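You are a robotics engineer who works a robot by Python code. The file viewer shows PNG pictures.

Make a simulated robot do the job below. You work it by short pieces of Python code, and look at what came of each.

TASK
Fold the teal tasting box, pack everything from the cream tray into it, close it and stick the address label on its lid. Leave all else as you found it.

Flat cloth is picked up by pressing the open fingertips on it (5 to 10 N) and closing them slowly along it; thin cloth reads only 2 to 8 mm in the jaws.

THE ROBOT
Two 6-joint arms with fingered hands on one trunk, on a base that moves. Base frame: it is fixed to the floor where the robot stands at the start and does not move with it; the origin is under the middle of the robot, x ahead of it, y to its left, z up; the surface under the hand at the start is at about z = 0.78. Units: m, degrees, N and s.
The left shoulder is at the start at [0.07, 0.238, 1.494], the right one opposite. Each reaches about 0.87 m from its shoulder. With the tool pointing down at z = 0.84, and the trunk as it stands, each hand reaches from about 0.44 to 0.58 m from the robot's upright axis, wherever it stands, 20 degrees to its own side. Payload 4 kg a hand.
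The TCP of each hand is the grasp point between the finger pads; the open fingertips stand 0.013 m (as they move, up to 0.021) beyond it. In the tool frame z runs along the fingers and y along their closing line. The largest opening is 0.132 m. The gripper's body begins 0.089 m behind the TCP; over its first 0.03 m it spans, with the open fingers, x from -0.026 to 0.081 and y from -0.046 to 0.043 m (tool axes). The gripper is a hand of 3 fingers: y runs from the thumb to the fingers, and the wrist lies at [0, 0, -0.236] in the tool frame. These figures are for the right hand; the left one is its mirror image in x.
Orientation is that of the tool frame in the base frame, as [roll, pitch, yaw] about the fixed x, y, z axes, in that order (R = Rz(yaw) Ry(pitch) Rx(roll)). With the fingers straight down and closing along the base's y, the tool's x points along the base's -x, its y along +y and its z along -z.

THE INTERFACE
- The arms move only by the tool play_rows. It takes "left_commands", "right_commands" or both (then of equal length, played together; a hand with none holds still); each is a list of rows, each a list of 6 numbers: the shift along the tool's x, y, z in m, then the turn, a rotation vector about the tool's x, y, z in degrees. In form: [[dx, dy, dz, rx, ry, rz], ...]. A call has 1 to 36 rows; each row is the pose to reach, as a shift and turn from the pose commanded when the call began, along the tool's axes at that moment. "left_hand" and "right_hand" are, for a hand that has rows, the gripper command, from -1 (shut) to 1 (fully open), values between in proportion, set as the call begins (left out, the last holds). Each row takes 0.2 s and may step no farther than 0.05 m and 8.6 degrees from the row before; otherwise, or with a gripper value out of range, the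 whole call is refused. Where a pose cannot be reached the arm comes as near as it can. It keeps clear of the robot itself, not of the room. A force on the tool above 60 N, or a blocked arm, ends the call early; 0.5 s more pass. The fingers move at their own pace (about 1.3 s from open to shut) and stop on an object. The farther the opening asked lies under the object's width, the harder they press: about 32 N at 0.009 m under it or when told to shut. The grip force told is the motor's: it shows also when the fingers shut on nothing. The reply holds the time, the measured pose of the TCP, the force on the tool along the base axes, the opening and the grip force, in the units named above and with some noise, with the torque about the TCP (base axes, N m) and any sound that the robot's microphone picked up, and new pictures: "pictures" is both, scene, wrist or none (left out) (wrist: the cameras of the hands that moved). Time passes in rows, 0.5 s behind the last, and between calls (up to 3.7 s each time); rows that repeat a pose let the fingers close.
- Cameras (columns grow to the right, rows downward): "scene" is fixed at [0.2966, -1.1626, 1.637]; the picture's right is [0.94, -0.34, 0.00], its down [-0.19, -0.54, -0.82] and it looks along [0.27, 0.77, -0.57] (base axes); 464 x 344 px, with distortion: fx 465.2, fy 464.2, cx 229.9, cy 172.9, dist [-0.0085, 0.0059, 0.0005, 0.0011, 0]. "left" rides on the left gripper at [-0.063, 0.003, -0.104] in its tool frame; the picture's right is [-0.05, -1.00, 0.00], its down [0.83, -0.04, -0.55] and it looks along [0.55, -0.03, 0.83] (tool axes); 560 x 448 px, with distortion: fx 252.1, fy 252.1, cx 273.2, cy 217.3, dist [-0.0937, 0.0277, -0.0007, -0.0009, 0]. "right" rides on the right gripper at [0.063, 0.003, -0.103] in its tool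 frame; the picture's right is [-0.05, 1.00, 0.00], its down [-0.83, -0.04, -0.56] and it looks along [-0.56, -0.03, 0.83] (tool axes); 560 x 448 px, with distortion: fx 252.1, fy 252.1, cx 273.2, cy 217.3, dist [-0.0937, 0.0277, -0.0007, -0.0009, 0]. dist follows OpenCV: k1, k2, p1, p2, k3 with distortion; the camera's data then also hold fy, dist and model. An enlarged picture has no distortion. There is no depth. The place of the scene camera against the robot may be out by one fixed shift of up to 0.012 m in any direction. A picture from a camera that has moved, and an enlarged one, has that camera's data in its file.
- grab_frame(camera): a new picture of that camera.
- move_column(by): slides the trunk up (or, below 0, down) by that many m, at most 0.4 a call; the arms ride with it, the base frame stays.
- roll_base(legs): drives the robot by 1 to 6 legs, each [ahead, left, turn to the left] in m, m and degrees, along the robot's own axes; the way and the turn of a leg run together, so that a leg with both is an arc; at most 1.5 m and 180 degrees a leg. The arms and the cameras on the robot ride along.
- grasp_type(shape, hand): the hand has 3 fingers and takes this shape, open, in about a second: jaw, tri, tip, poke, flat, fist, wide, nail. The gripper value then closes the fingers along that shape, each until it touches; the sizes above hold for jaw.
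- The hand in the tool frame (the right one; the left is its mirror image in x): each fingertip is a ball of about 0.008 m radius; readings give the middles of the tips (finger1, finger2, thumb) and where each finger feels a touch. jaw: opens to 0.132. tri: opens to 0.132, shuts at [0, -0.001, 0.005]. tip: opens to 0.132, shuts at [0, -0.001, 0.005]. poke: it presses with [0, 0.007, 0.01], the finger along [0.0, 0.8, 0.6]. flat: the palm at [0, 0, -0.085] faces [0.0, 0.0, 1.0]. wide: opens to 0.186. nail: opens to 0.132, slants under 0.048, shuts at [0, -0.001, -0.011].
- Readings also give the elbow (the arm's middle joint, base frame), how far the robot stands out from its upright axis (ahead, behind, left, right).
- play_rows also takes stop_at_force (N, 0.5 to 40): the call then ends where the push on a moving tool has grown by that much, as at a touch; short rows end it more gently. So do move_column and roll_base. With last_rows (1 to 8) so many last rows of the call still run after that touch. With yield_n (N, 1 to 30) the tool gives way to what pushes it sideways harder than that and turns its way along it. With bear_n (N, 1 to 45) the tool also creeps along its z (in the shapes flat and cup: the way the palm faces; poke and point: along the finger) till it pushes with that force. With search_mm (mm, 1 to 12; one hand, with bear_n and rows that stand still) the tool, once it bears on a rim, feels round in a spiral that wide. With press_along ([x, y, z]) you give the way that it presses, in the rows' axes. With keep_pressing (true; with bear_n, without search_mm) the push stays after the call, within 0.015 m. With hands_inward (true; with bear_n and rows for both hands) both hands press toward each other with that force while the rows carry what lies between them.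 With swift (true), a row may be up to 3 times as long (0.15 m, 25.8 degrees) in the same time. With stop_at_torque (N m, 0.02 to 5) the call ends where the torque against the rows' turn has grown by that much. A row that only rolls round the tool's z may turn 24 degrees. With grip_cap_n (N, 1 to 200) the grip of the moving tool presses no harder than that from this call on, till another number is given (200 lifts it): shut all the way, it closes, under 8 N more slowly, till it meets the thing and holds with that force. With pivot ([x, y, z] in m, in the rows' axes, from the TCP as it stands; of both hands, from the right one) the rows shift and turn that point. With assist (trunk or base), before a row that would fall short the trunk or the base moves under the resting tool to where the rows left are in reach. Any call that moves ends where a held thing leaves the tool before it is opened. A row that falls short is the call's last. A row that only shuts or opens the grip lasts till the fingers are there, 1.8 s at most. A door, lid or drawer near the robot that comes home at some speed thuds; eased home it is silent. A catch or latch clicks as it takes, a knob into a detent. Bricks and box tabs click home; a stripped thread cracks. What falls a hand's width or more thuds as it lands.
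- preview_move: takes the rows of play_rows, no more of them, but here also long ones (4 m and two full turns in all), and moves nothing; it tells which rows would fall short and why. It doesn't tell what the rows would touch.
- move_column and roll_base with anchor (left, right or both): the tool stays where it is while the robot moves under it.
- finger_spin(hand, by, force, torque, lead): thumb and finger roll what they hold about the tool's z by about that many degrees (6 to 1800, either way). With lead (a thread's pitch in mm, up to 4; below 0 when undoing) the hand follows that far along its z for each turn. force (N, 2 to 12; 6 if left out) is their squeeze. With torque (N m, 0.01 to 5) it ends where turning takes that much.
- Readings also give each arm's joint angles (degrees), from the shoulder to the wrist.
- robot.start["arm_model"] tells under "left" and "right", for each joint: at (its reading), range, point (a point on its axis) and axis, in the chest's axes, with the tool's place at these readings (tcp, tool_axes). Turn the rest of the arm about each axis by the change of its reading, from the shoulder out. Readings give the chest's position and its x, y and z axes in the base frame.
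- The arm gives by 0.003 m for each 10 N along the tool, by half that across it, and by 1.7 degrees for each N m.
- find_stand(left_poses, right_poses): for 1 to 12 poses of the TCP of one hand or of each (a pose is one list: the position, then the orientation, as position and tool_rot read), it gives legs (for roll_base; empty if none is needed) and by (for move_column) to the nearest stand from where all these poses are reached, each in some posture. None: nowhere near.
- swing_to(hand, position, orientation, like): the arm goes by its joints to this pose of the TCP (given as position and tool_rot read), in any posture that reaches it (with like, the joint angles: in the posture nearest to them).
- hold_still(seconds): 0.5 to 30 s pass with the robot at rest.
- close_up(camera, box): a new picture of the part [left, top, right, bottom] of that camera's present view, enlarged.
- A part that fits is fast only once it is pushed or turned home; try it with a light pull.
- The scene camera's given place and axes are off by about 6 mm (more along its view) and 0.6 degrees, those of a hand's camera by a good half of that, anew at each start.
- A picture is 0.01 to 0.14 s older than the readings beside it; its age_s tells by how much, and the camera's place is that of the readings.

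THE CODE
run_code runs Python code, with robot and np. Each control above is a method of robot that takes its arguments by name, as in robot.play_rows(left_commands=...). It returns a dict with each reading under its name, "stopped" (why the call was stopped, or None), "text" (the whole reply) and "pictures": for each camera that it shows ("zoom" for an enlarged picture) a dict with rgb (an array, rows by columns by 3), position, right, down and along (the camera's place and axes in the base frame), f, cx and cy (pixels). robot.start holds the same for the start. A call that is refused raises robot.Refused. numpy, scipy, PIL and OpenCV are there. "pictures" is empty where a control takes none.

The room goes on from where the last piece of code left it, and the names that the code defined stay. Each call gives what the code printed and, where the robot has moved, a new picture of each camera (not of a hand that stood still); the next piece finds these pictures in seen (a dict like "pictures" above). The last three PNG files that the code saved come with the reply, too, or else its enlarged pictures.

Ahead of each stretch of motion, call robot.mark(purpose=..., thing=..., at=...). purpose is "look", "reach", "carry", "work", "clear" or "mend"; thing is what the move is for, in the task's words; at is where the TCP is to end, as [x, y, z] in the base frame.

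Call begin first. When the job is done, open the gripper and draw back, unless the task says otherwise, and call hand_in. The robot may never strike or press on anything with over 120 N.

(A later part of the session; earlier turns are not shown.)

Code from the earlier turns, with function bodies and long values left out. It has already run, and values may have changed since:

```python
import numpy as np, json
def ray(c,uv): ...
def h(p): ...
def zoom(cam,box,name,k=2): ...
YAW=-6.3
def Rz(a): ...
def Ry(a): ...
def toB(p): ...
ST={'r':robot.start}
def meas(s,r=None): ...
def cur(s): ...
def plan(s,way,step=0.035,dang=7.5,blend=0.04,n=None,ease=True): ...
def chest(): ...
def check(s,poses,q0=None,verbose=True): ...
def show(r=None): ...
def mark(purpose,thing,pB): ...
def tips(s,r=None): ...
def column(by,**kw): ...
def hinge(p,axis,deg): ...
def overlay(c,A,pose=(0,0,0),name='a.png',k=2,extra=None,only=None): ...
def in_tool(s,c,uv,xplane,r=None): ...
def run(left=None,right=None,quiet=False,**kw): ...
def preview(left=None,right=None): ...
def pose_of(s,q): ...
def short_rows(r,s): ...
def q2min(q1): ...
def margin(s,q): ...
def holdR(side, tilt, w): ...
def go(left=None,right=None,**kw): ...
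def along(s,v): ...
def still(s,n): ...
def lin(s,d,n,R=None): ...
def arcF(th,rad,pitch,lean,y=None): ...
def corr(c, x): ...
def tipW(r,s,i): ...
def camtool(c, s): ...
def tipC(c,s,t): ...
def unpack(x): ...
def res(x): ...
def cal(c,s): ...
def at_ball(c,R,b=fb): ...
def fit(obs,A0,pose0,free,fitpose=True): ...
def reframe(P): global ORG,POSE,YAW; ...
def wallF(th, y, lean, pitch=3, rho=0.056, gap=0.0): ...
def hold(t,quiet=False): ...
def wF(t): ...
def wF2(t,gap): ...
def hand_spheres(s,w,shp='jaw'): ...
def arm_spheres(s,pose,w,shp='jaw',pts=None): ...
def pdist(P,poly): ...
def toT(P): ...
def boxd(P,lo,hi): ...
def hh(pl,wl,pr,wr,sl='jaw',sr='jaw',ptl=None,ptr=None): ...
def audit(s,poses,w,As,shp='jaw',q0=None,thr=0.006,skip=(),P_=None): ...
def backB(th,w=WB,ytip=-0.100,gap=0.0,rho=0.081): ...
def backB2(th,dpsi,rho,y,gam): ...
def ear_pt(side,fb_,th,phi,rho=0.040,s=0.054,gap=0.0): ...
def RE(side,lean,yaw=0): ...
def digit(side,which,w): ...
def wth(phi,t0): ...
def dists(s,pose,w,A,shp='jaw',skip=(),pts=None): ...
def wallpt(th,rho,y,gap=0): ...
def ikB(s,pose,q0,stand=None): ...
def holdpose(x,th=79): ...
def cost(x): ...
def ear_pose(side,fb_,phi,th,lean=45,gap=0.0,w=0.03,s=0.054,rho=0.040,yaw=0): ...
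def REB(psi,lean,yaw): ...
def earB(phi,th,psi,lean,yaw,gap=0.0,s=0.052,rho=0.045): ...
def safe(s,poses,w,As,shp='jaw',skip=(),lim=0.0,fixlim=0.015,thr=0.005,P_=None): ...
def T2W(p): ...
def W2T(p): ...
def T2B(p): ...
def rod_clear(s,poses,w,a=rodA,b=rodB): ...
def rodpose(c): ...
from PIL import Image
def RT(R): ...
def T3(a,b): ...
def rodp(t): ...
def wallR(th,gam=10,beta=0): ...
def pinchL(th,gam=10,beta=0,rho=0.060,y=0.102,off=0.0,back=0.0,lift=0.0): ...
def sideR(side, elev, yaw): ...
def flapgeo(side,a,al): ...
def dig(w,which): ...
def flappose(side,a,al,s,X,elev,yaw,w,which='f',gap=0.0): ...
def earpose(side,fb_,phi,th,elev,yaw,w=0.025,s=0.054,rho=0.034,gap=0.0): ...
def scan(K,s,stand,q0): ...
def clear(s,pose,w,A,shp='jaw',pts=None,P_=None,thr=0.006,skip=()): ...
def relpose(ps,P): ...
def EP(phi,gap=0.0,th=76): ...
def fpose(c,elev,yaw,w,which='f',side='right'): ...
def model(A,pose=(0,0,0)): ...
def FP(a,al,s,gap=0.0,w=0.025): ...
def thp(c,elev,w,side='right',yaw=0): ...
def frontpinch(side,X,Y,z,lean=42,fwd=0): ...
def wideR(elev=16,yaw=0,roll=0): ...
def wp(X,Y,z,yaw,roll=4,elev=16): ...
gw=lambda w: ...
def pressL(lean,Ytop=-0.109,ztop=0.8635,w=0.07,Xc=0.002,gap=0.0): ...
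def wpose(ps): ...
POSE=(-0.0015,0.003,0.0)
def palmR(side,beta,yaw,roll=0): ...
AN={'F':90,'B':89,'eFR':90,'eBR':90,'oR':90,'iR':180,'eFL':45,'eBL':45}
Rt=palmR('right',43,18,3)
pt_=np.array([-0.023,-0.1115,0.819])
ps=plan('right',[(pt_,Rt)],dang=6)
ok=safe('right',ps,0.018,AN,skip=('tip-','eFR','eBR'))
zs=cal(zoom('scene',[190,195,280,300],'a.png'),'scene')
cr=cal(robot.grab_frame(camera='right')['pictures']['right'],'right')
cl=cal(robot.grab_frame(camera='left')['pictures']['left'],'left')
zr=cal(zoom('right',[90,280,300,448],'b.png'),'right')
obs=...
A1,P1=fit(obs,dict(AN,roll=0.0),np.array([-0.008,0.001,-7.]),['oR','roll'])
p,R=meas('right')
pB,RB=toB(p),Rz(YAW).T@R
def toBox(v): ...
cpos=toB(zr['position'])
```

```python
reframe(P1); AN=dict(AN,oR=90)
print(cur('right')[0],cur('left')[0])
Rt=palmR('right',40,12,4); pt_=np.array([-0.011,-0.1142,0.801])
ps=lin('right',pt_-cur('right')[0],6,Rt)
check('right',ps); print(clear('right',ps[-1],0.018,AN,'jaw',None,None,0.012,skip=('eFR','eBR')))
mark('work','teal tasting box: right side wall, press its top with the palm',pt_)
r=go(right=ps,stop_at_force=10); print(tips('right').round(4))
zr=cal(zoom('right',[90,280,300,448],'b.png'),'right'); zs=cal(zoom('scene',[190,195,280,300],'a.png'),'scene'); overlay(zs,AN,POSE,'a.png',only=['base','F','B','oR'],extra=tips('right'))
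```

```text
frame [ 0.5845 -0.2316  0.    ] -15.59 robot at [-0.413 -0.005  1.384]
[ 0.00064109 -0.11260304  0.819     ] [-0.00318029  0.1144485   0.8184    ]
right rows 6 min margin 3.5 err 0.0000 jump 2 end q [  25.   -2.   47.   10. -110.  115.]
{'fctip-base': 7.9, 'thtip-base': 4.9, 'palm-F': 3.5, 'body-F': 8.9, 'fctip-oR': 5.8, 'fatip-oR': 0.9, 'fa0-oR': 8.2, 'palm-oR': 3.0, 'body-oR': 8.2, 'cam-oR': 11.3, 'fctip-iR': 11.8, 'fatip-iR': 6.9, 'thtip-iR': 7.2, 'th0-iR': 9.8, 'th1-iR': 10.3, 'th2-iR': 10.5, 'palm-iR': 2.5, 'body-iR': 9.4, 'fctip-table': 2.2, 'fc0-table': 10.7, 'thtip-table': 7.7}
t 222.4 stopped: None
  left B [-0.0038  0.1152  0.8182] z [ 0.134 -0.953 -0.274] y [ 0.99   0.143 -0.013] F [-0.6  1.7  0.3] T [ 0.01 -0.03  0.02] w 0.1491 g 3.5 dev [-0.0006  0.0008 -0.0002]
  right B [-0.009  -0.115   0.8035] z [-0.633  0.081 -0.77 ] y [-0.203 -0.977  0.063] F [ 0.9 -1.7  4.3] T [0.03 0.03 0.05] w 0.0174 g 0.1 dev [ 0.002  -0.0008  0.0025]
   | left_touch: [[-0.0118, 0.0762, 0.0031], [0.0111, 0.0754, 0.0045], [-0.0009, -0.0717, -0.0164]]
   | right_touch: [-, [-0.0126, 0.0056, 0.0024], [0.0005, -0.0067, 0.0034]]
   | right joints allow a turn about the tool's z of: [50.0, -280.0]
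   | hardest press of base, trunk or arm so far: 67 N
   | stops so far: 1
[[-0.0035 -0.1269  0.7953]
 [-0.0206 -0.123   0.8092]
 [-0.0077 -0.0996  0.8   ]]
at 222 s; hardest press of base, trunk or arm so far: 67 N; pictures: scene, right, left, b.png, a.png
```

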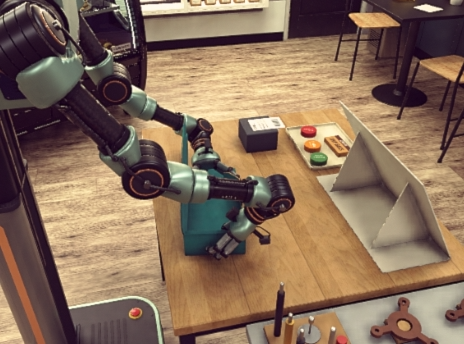

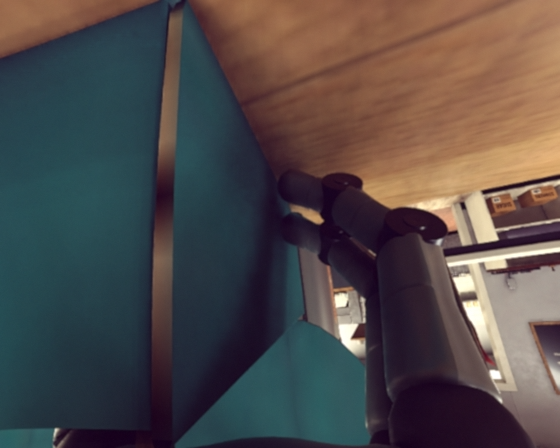

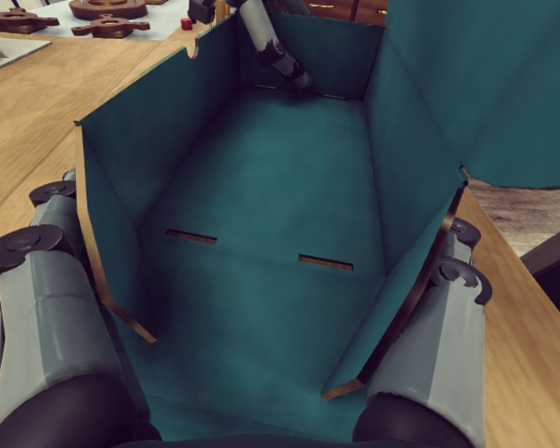

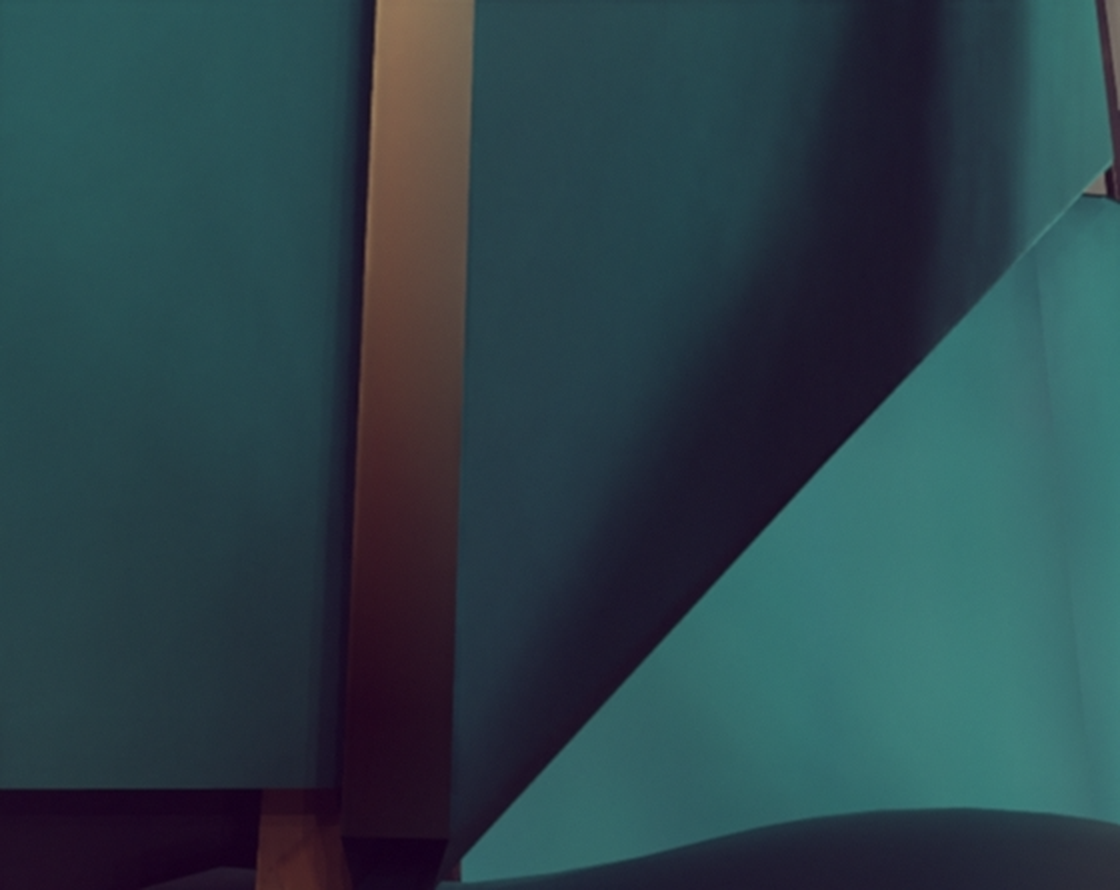

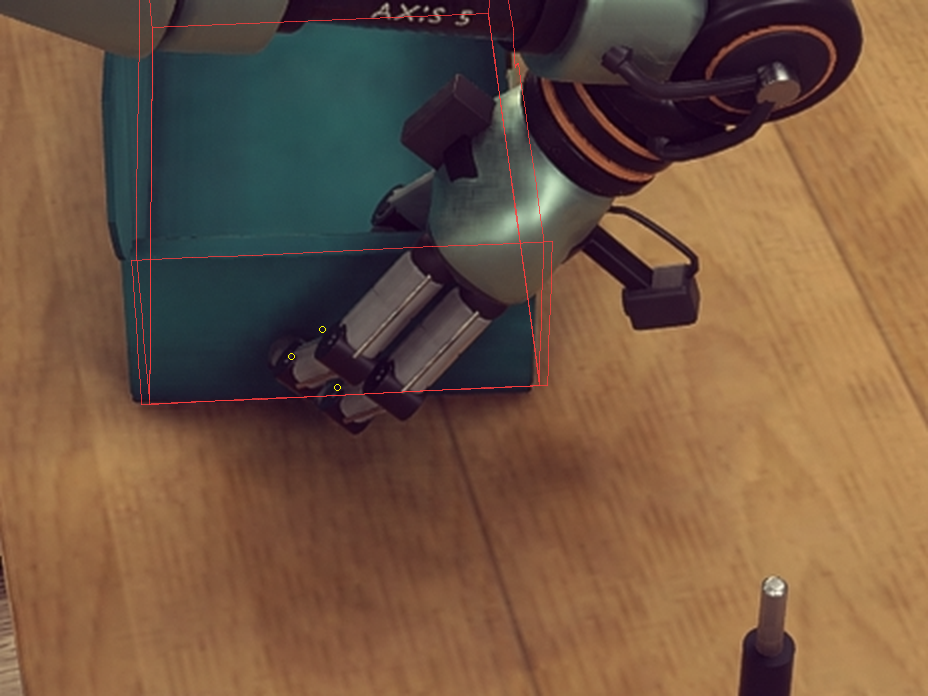

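```python
p,R=cur('right'); R1=palmR('right',43,12,4)
ps=lin('right',[0,0,0],6,R1); ps=still('right',4)+ps+[ps[-1]]*3
r=run(right=ps,right_hand=-1,grip_cap_n=7,bear_n=28,press_along=along('right',[0,0,-1])); print(tips('right').round(4))
zr=cal(zoom('right',[90,280,300,448],'b.png'),'right'); zl=cal(zoom('left',[220,0,400,130],'a.png'),'left')
```

```text
t 226.2 stopped: None
  left B [-0.0059  0.1153  0.8195] z [ 0.14  -0.951 -0.274] y [ 0.989  0.149 -0.011] F [-0.2  1.4  0. ] T [0.08 0.03 0.06] w 0.1476 g 0.6 dev [-0.0027  0.0009  0.0011]
  right B [-0.0123 -0.1141  0.799 ] z [-0.665  0.083 -0.743] y [-0.207 -0.975  0.077] F [-8.6 -4.8 26.8] T [-0.28 -0.41 -0.14] w 0.0152 g 6.9 dev [0. 0. 0.]
   | left_mean force: [1.05, 0.42, -0.07]
   | left_touch: [[-0.0117, 0.0764, 0.0031], [0.0111, 0.0753, 0.0044], [-0.0009, -0.0719, -0.0091]]
   | right_mean force: [-9.78, -1.59, 29.82]
   | right_touch: [[0.0162, 0.0085, 0.0108], [-0.0129, 0.0083, 0.0055], [0.0019, -0.0047, 0.0027]]
   | right joints allow a turn about the tool's z of: [50.0, -280.0]
   | hardest press of base, trunk or arm so far: 67 N
   | stops so far: 1
[[-0.0074 -0.1278  0.79  ]
 [-0.0264 -0.1259  0.805 ]
 [-0.0114 -0.1027  0.7956]]
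at 226 s; hardest press of base, trunk or arm so far: 67 N; pictures: scene, right, b.png, a.png
```

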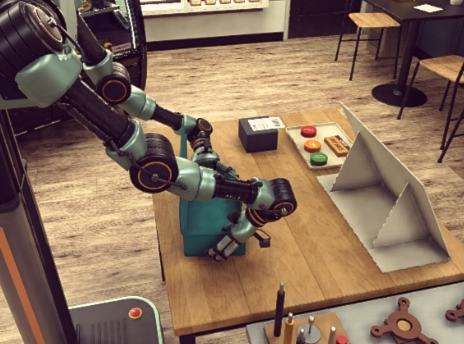

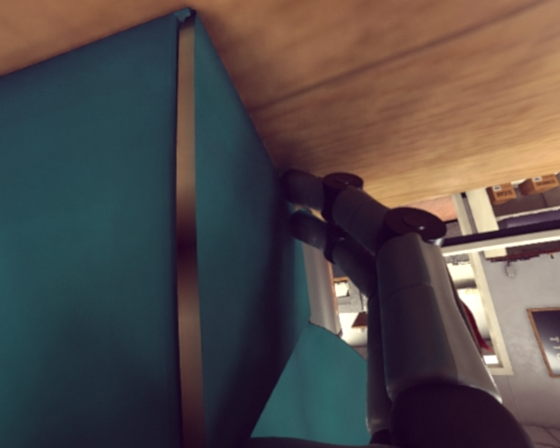

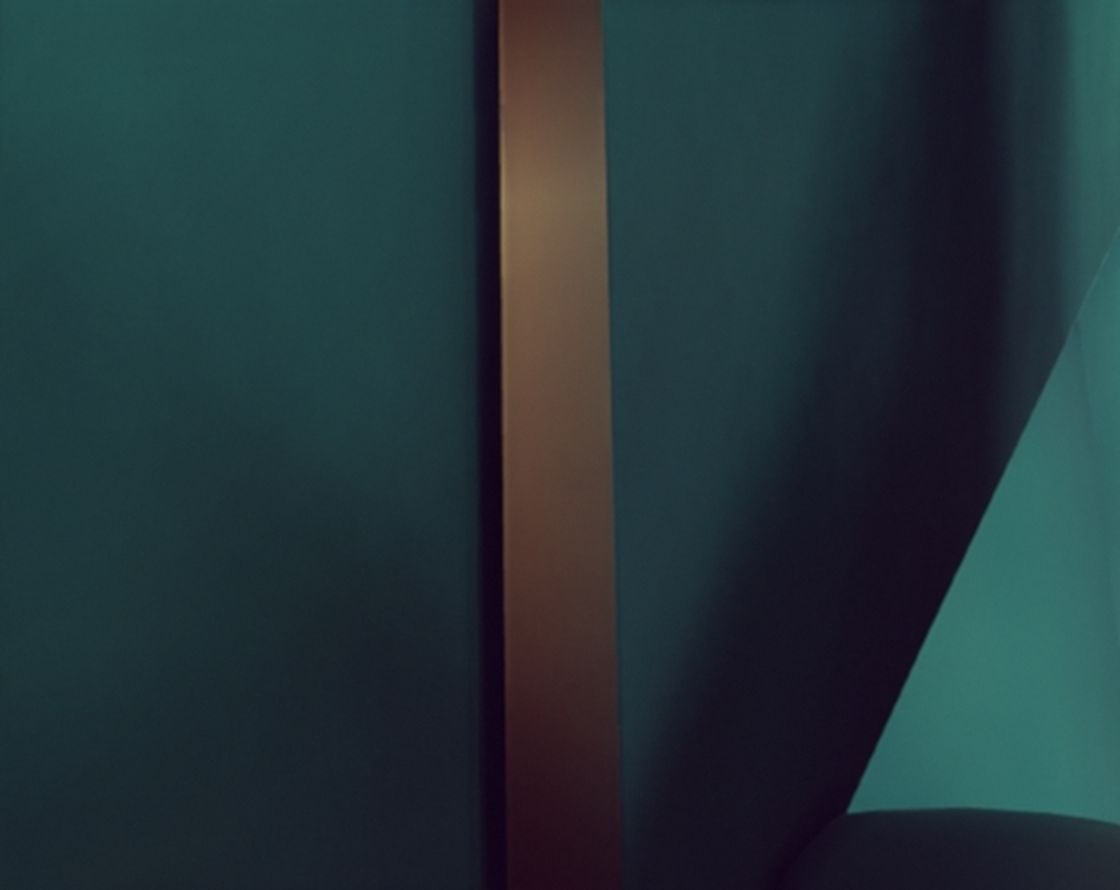

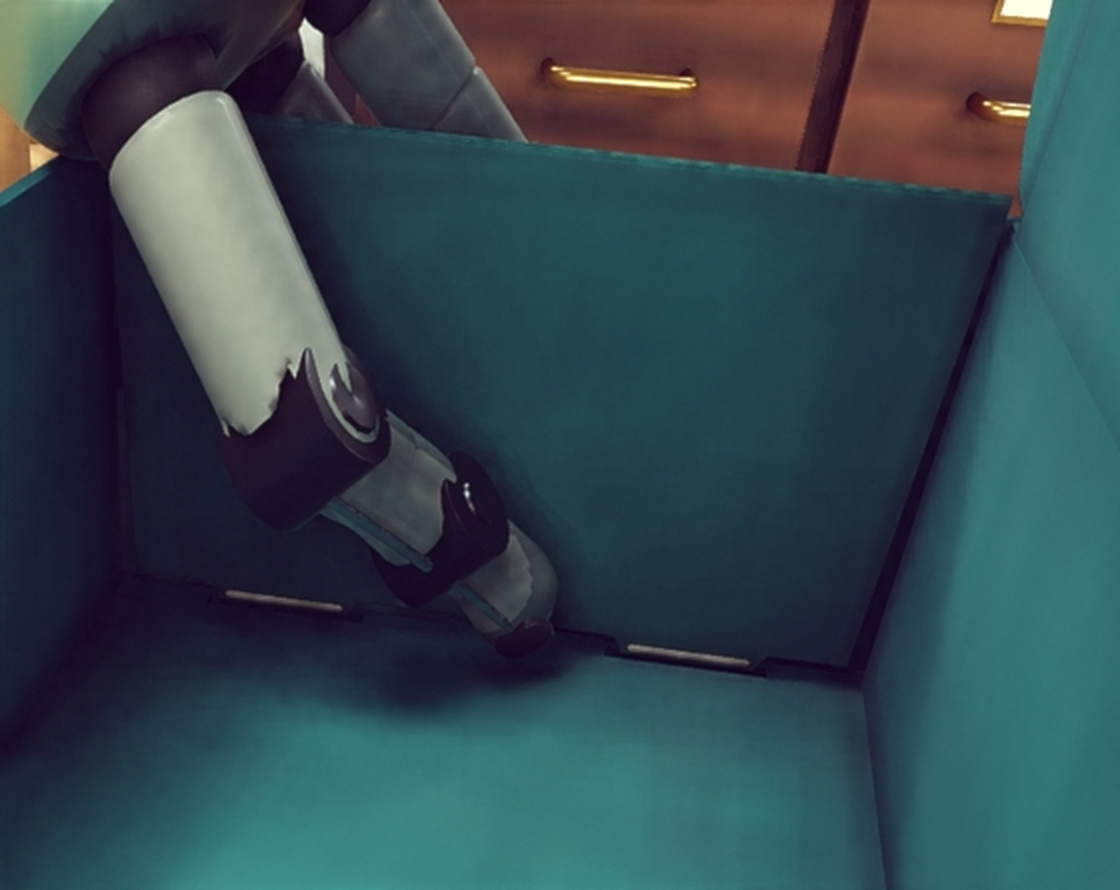

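```python
print(ST['r']['right_joint angles'],ST['r']['chest position'])
p,R=cur('right'); ct=np.array([0.022,-0.010,-0.0925]); c=p+R@ct; print(c)
ps=[]
for a in np.linspace(0,8,7)[1:]:
    R1=Ry(a)@R; ps.append((c-R1@ct,R1))
print(ps[-1][0]); check('right',ps); check('right',[(p_-[0,0,0.012],R_) for p_,R_ in ps]); print(preview(right=ps)['text'])
```

```text
[29.3, -1.7, 0.0, 38.7, 11.0, -108.3, 114.0] [0.1797, -0.1224, 1.3833]
[ 0.06705416 -0.11648991  0.85229563]
[-0.01892679 -0.11410893  0.81056007]
right rows 6 min margin 7.6 err 0.0032 jump 10 end q [  42.   -1.   14.   12. -104.  112.]
right rows 6 min margin 7.9 err 0.0125 jump 14 end q [  37.   -1.   22.   12. -107.  113.]
every row is in reach
right fingertips at the last pose, as now bent (base frame): [[0.536, -0.351, 0.793], [0.52, -0.345, 0.811], [0.54, -0.325, 0.8]]
at 226 s; hardest press of base, trunk or arm so far: 67 N; pictures: scene
```

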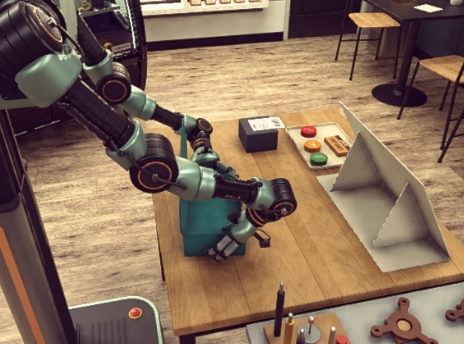

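```python
zs=cal(zoom('scene',[190,195,280,300],'a.png'),'scene')
cr=cal(robot.grab_frame(camera='right')['pictures']['right'],'right'); cl=cal(robot.grab_frame(camera='left')['pictures']['left'],'left')
overlay(zs,AN,POSE,'a.png',only=['base','F','B','oR'],extra=tips('right')); overlay(cr,AN,POSE,'b.png',only=['base','F','B','oR'])
zl=cal(zoom('left',[235,75,355,115],'c.png'),'left')
```

```text
at 226 s; hardest press of base, trunk or arm so far: 67 N; pictures: a.png, b.png, c.png
```

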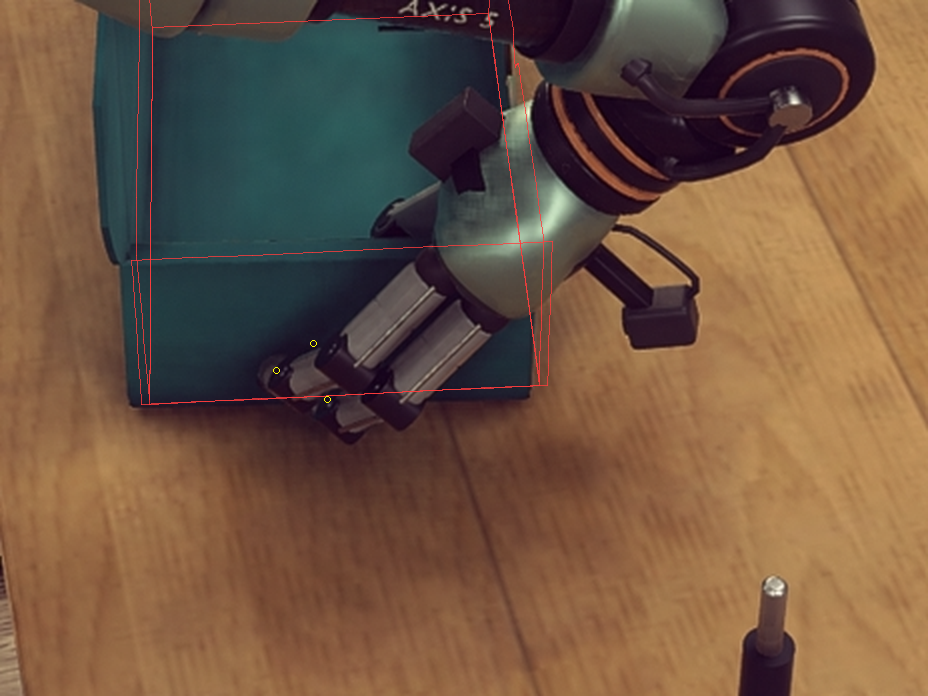

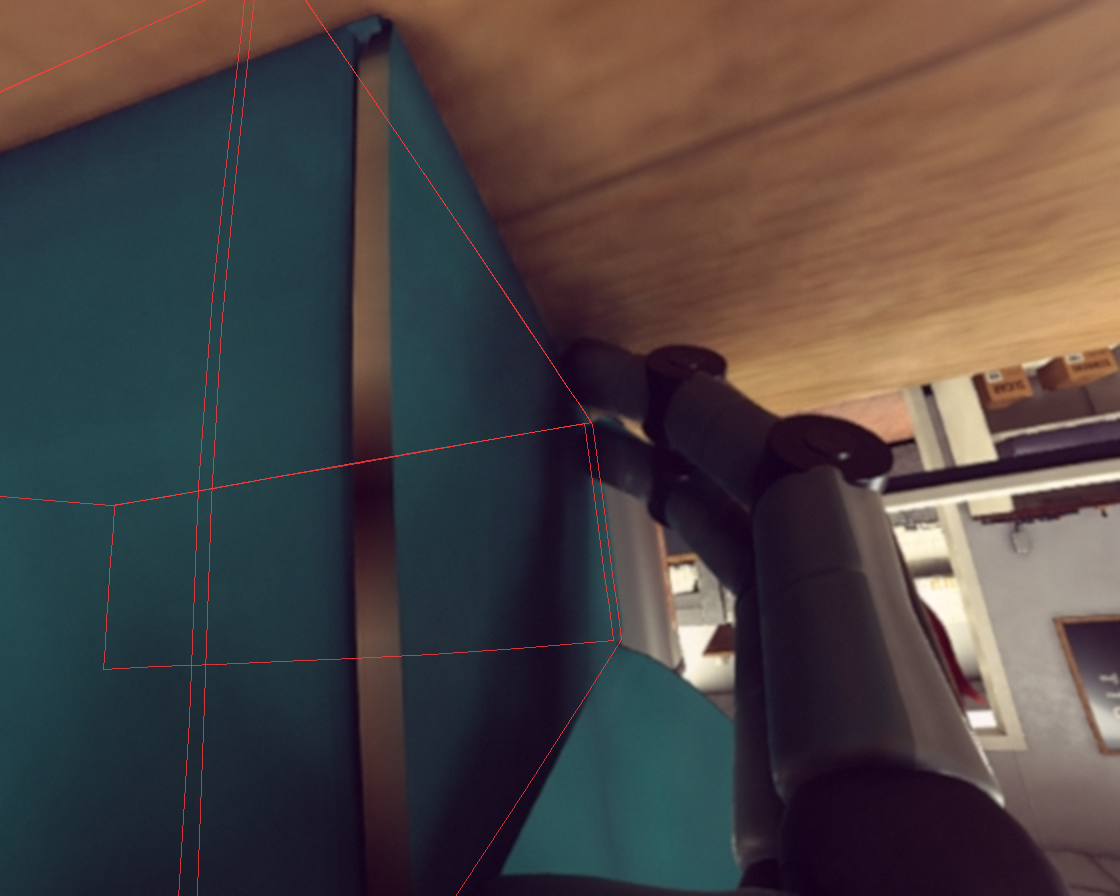

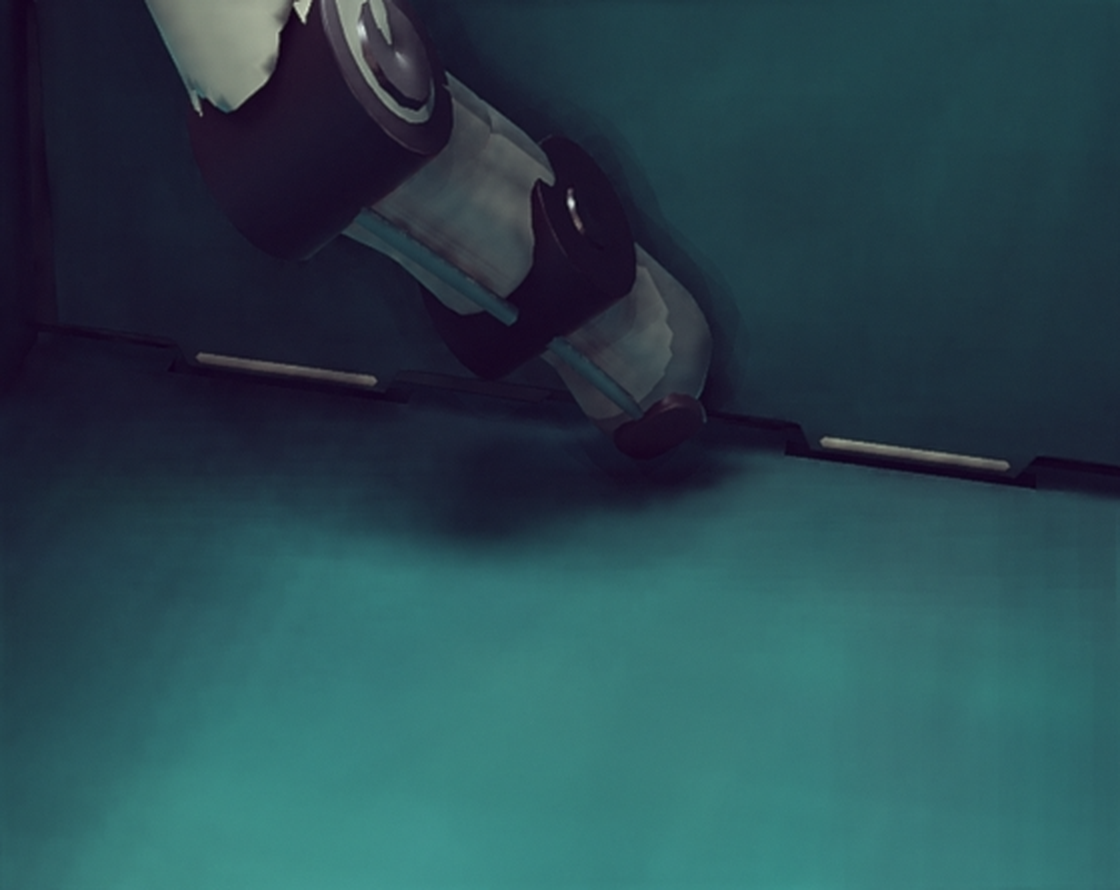

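```python
p,R=cur('right')
ps=lin('right',[-0.004,0,0],7,Ry(8)@R); ps=ps+[ps[-1]]*4
pv=preview(right=[(p_-[0,0,0.002],R_) for p_,R_ in ps]); print(pv['text'])
if 'every row is in reach' in pv['text']:
    r=run(right=ps,bear_n=32,press_along=along('right',[0,0,-1])); print(tips('right').round(4)); print(r['right_joint angles'],r['chest position'])
    zl=cal(zoom('left',[220,0,400,130],'a.png'),'left')
```

```text
right hand would fall short: row 7, 8, 9, 10, 11 (row 7: the arm is stretched; short by 0.004 m and 3.0 degrees; no clear posture reaches the last pose from here; it does with the base 0.141 m ahead and 0.141 to the left and the trunk moved by -0.3; it does with the tool turned by [2.0, -26.0, -14.0] degrees about the base axes; with assist the robot looks for a place from which the rows are in reach)
right fingertips at the last pose, as now bent (base frame): [[0.538, -0.351, 0.779], [0.523, -0.345, 0.797], [0.542, -0.326, 0.786]]
at 226 s; hardest press of base, trunk or arm so far: 67 N; pictures: scene
```

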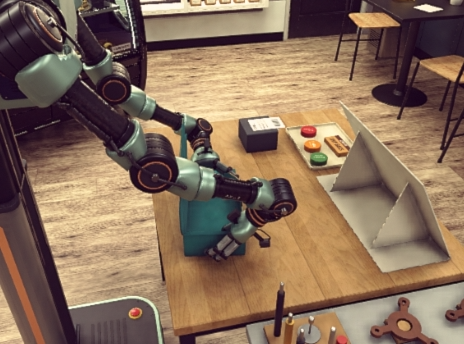

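```python
cp,cR=chest(); cb=toB(cp); hd=np.degrees(np.arctan2(cR[1,0],cR[0,0]))-YAW; print(cb,hd)
p,R=cur('right')
for dz in (0,-0.015,-0.02,-0.025,-0.03):
    out=[]
    for a,dx,z in ((0,0,0),(0,0,-0.009),(4,-0.002,-0.01),(8,-0.004,-0.011),(10,-0.005,-0.011)):
        q,e,pt=ikB('right',(p+[dx,0,z],Ry(a)@R),np.array(ST['r']['right_joint angles'],float),(cb[0],cb[1],hd,cb[2]+dz)); out.append((int(q[3]),int(q[5]),round(e,3)))
    print(dz,out)
```

```text
[-0.41925323 -0.00363271  1.3833    ] 9.432376268800315
0 [(36, -107, 0.0), (31, -104, 0.0), (5, -94, 0.005), (2, -96, 0.021), (2, -98, 0.028)]
-0.015 [(43, -111, 0.0), (39, -109, 0.0), (24, -105, 0.0), (5, -99, 0.013), (2, -99, 0.019)]
-0.02 [(45, -113, 0.0), (41, -110, 0.0), (28, -108, 0.0), (2, -98, 0.007), (2, -99, 0.016)]
-0.025 [(47, -114, 0.0), (43, -112, 0.0), (32, -110, 0.0), (13, -104, 0.003), (2, -100, 0.013)]
-0.03 [(49, -115, 0.005), (45, -113, 0.0), (35, -111, 0.0), (10, -103, 0.001), (2, -100, 0.008)]
at 226 s; hardest press of base, trunk or arm so far: 67 N; pictures: none, as the robot has not moved
```

```python
r=column(-0.02,anchor='both'); show(r)
p,R=cur('right')
ps=lin('right',[-0.004,0,0],7,Ry(8)@R); ps=ps+[ps[-1]]*4
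pv=preview(right=[(p_-[0,0,0.004],R_) for p_,R_ in ps]); print(pv['text'])
if 'every row is in reach' in pv['text'] and not r['stopped']:
    r=run(right=ps,bear_n=32,press_along=along('right',[0,0,-1])); print(tips('right').round(4)); print(r['right_joint angles'],r['chest position'])
zl=cal(zoom('left',[220,0,400,130],'a.png'),'left')
```

```text
t 227.2 stopped: None
  left B [-0.0043  0.1144  0.82  ] z [ 0.14  -0.951 -0.274] y [ 0.989  0.149 -0.011] F [ 0.3  1.9 -0.7] T [-0.01  0.04  0.06] w 0.1477 g 0.0 dev [0. 0. 0.]
  right B [-0.0121 -0.1142  0.7991] z [-0.666  0.083 -0.742] y [-0.206 -0.976  0.075] F [-6.8 -2.9 24.9] T [-0.28 -0.36 -0.05] w 0.0151 g 7.5 dev [0. 0. 0.]
   | left_touch: [[-0.0127, 0.0764, 0.0034], [0.0113, 0.0744, 0.0044], [-0.0009, -0.0727, -0.0088]]
   | right_touch: [[0.0159, 0.0085, 0.0123], [-0.013, 0.0087, 0.0048], [0.001, -0.005, 0.0021]]
   | hardest press of base, trunk or arm so far: 67 N
   | stops so far: 1
every row is in reach
right fingertips at the last pose, as now bent (base frame): [[0.539, -0.35, 0.777], [0.523, -0.345, 0.795], [0.542, -0.326, 0.784]]
t 228.8 stopped: stopped in row 6 (right hand): the force on the tool passed its limit at 71 N (the readings are from after the stop); the commanded pose is now the measured one
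  left B [-0.0013  0.115   0.8181] z [ 0.142 -0.951 -0.274] y [ 0.988  0.151 -0.014] F [-0.1  1.9  1.2] T [-0.02 -0.06  0.14] w 0.1485 g 0.9 dev [ 0.0031  0.0005 -0.0019]
  right B [-0.0117 -0.1166  0.7997] z [-0.693  0.096 -0.714] y [-0.213 -0.974  0.075] F [-0.9 -2.5  7.5] T [-0.09 -0.02  0.01] w 0.0129 g 7.6 dev [0. 0. 0.]
   | left_touch: [[-0.012, 0.0783, 0.0025], [0.012, 0.0764, 0.0047], [-0.0013, -0.0729, -0.0088]]
   | right_touch: [[0.0146, 0.0054, 0.0099], [-0.0132, 0.0086, 0.0058], [0.0027, -0.0054, 0.0016]]
   | right joints allow a turn about the tool's z of: [50.0, -280.0]
   | hardest press of base, trunk or arm so far: 67 N
   | stops so far: 2, the hardest at 71 N
   | stopped in row 6 (right hand): the force on the tool passed its limit at 71 N (the readings are from after the stop); the commanded pose is now the measured one
[[-0.0076 -0.1276  0.79  ]
 [-0.0256 -0.1273  0.8059]
 [-0.0109 -0.1052  0.7964]]
[28.2, -1.2, 0.0, 43.4, 12.8, -113.7, 115.1] [0.185, -0.1237, 1.3663]
at 229 s; hardest force stop 71 N; hardest press of base, trunk or arm so far: 67 N; pictures: scene, left, a.png
```

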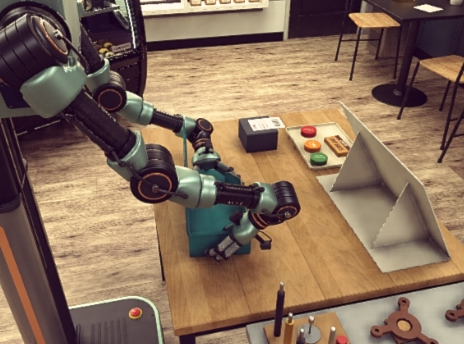

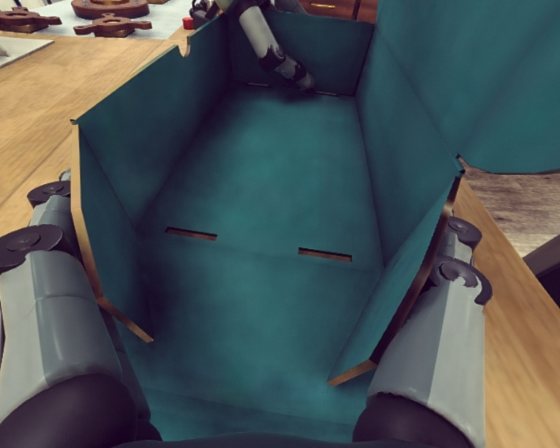

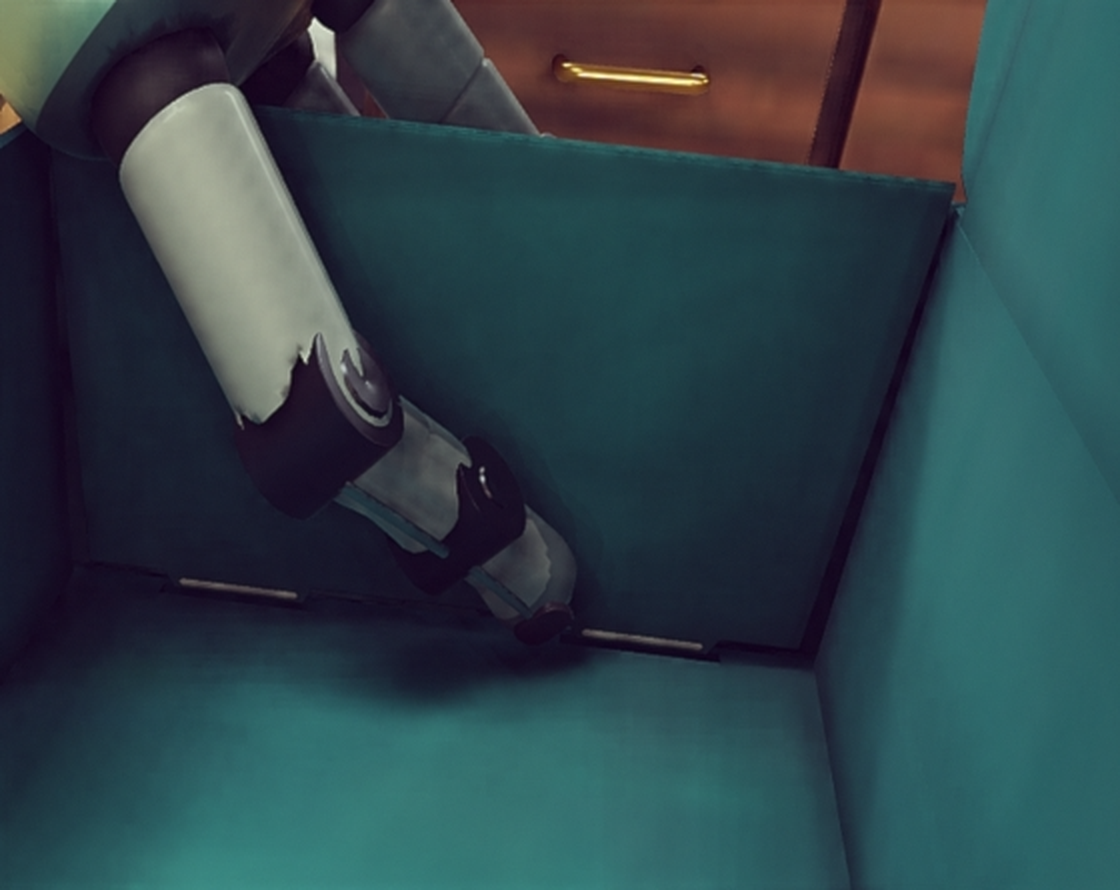

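```python
zl0=cal(zoom('left',[225,70,345,110],'b.png'),'left')
mark('work','teal tasting box: press right inner wall out against the ears',cur('right')[0])
ps=lin('right',[0,0,0.002],2); ps+= [ps[-1]]*6
r=run(right=ps,right_hand=-1,grip_cap_n=30); print(tips('right').round(4))
zl=cal(zoom('left',[225,70,345,110],'a.png'),'left')
```

```text
t 230.6 stopped: None
  left B [-0.0025  0.1147  0.8192] z [ 0.147 -0.95  -0.275] y [ 0.988  0.157 -0.015] F [1.9 2.9 0.7] T [-0.    0.01  0.18] w 0.1482 g 0.5 dev [ 0.0018  0.0003 -0.0008]
  right B [-0.013  -0.1174  0.7994] z [-0.706  0.09  -0.703] y [-0.204 -0.976  0.08 ] F [-0.8 -2.8 -0.2] T [ 0.04 -0.07  0.09] w 0.0115 g 29.9 dev [-0.0013 -0.0008 -0.0023]
   | left_mean force: [1.62, 2.15, 0.23]
   | left_touch: [[-0.012, 0.0775, 0.0032], [0.0109, 0.0753, 0.0045], [-0.0007, -0.0729, -0.0103]]
   | right_mean force: [-1.8, -2.26, -0.06]
   | right_touch: [[0.0108, 0.0023, 0.0032], [-0.013, 0.0068, 0.0052], [0.0011, -0.0054, 0.0014]]
   | right joints allow a turn about the tool's z of: [50.0, -280.0]
   | hardest press of base, trunk or arm so far: 67 N
   | stops so far: 2, the hardest at 71 N
[[-0.0075 -0.1264  0.7898]
 [-0.0265 -0.1266  0.8058]
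 [-0.0114 -0.107   0.7969]]
at 231 s; hardest press of base, trunk or arm so far: 67 N; pictures: scene, b.png, a.png
```

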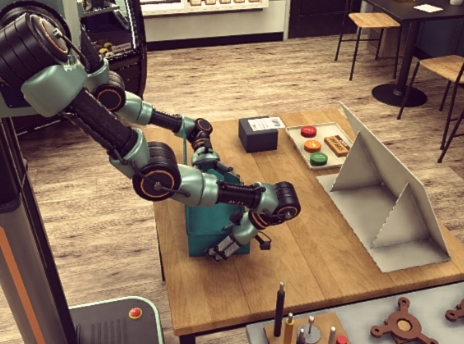

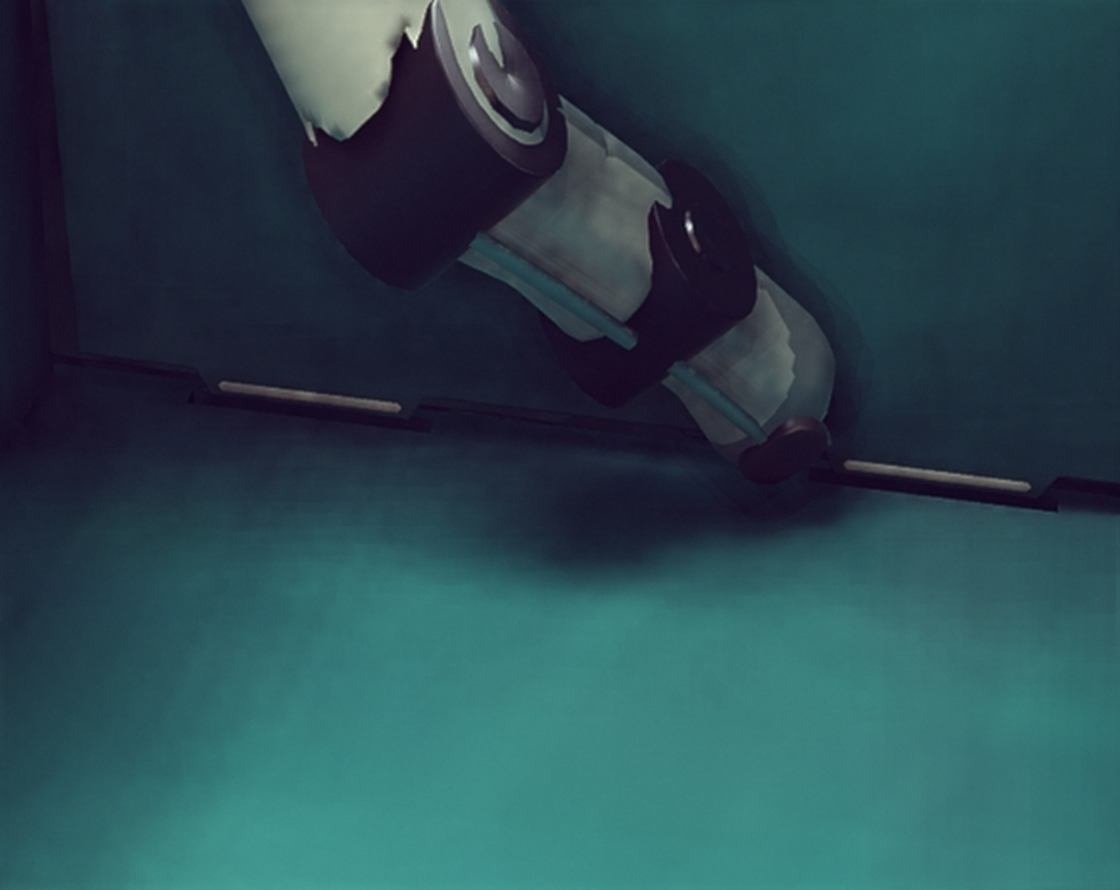

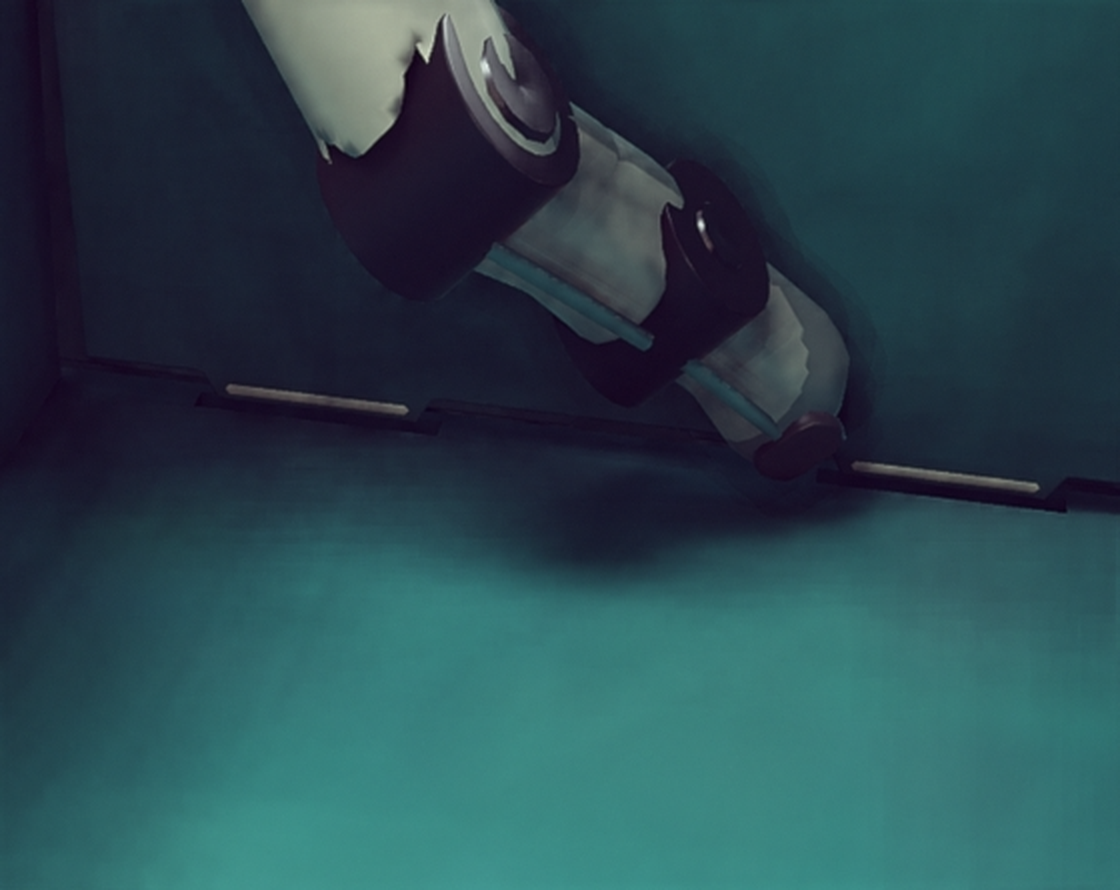

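```python
def avgzoom(cam,box,n=6):
    Z=[robot.close_up(camera=cam,box=[int(b) for b in box])['pictures']['zoom'] for _ in range(n)]
    z=dict(Z[0]); z['rgb']=np.mean([a['rgb'].astype(float) for a in Z],0); return z
def bright(z,name,lo=None,hi=None,k=2,crop=None,g=0.7):
    a=z['rgb']
    if crop: a=a[crop[1]:crop[3],crop[0]:crop[2]]
    lo=np.percentile(a,0.2,axis=(0,1)) if lo is None else lo; hi=np.percentile(a,97,axis=(0,1)) if hi is None else hi
    a=np.clip((a-lo)/(hi-lo),0,1)**g*255
    I=Image.fromarray(a.astype(np.uint8)); I.resize((int(I.width*k),int(I.height*k)),Image.BICUBIC).save(name)
za=avgzoom('left',[305,75,365,123]); bright(za,'a.png')
zb=avgzoom('left',[222,62,282,110]); bright(zb,'b.png')
zc=avgzoom('left',[335,10,395,58]); bright(zc,'c.png')
print({k:za[k] for k in ('f','cx','cy')})
```

```text
{'f': 2142.2, 'cx': -263.8, 'cy': 1257.7}
at 231 s; hardest press of base, trunk or arm so far: 67 N; pictures: a.png, b.png, c.png
```

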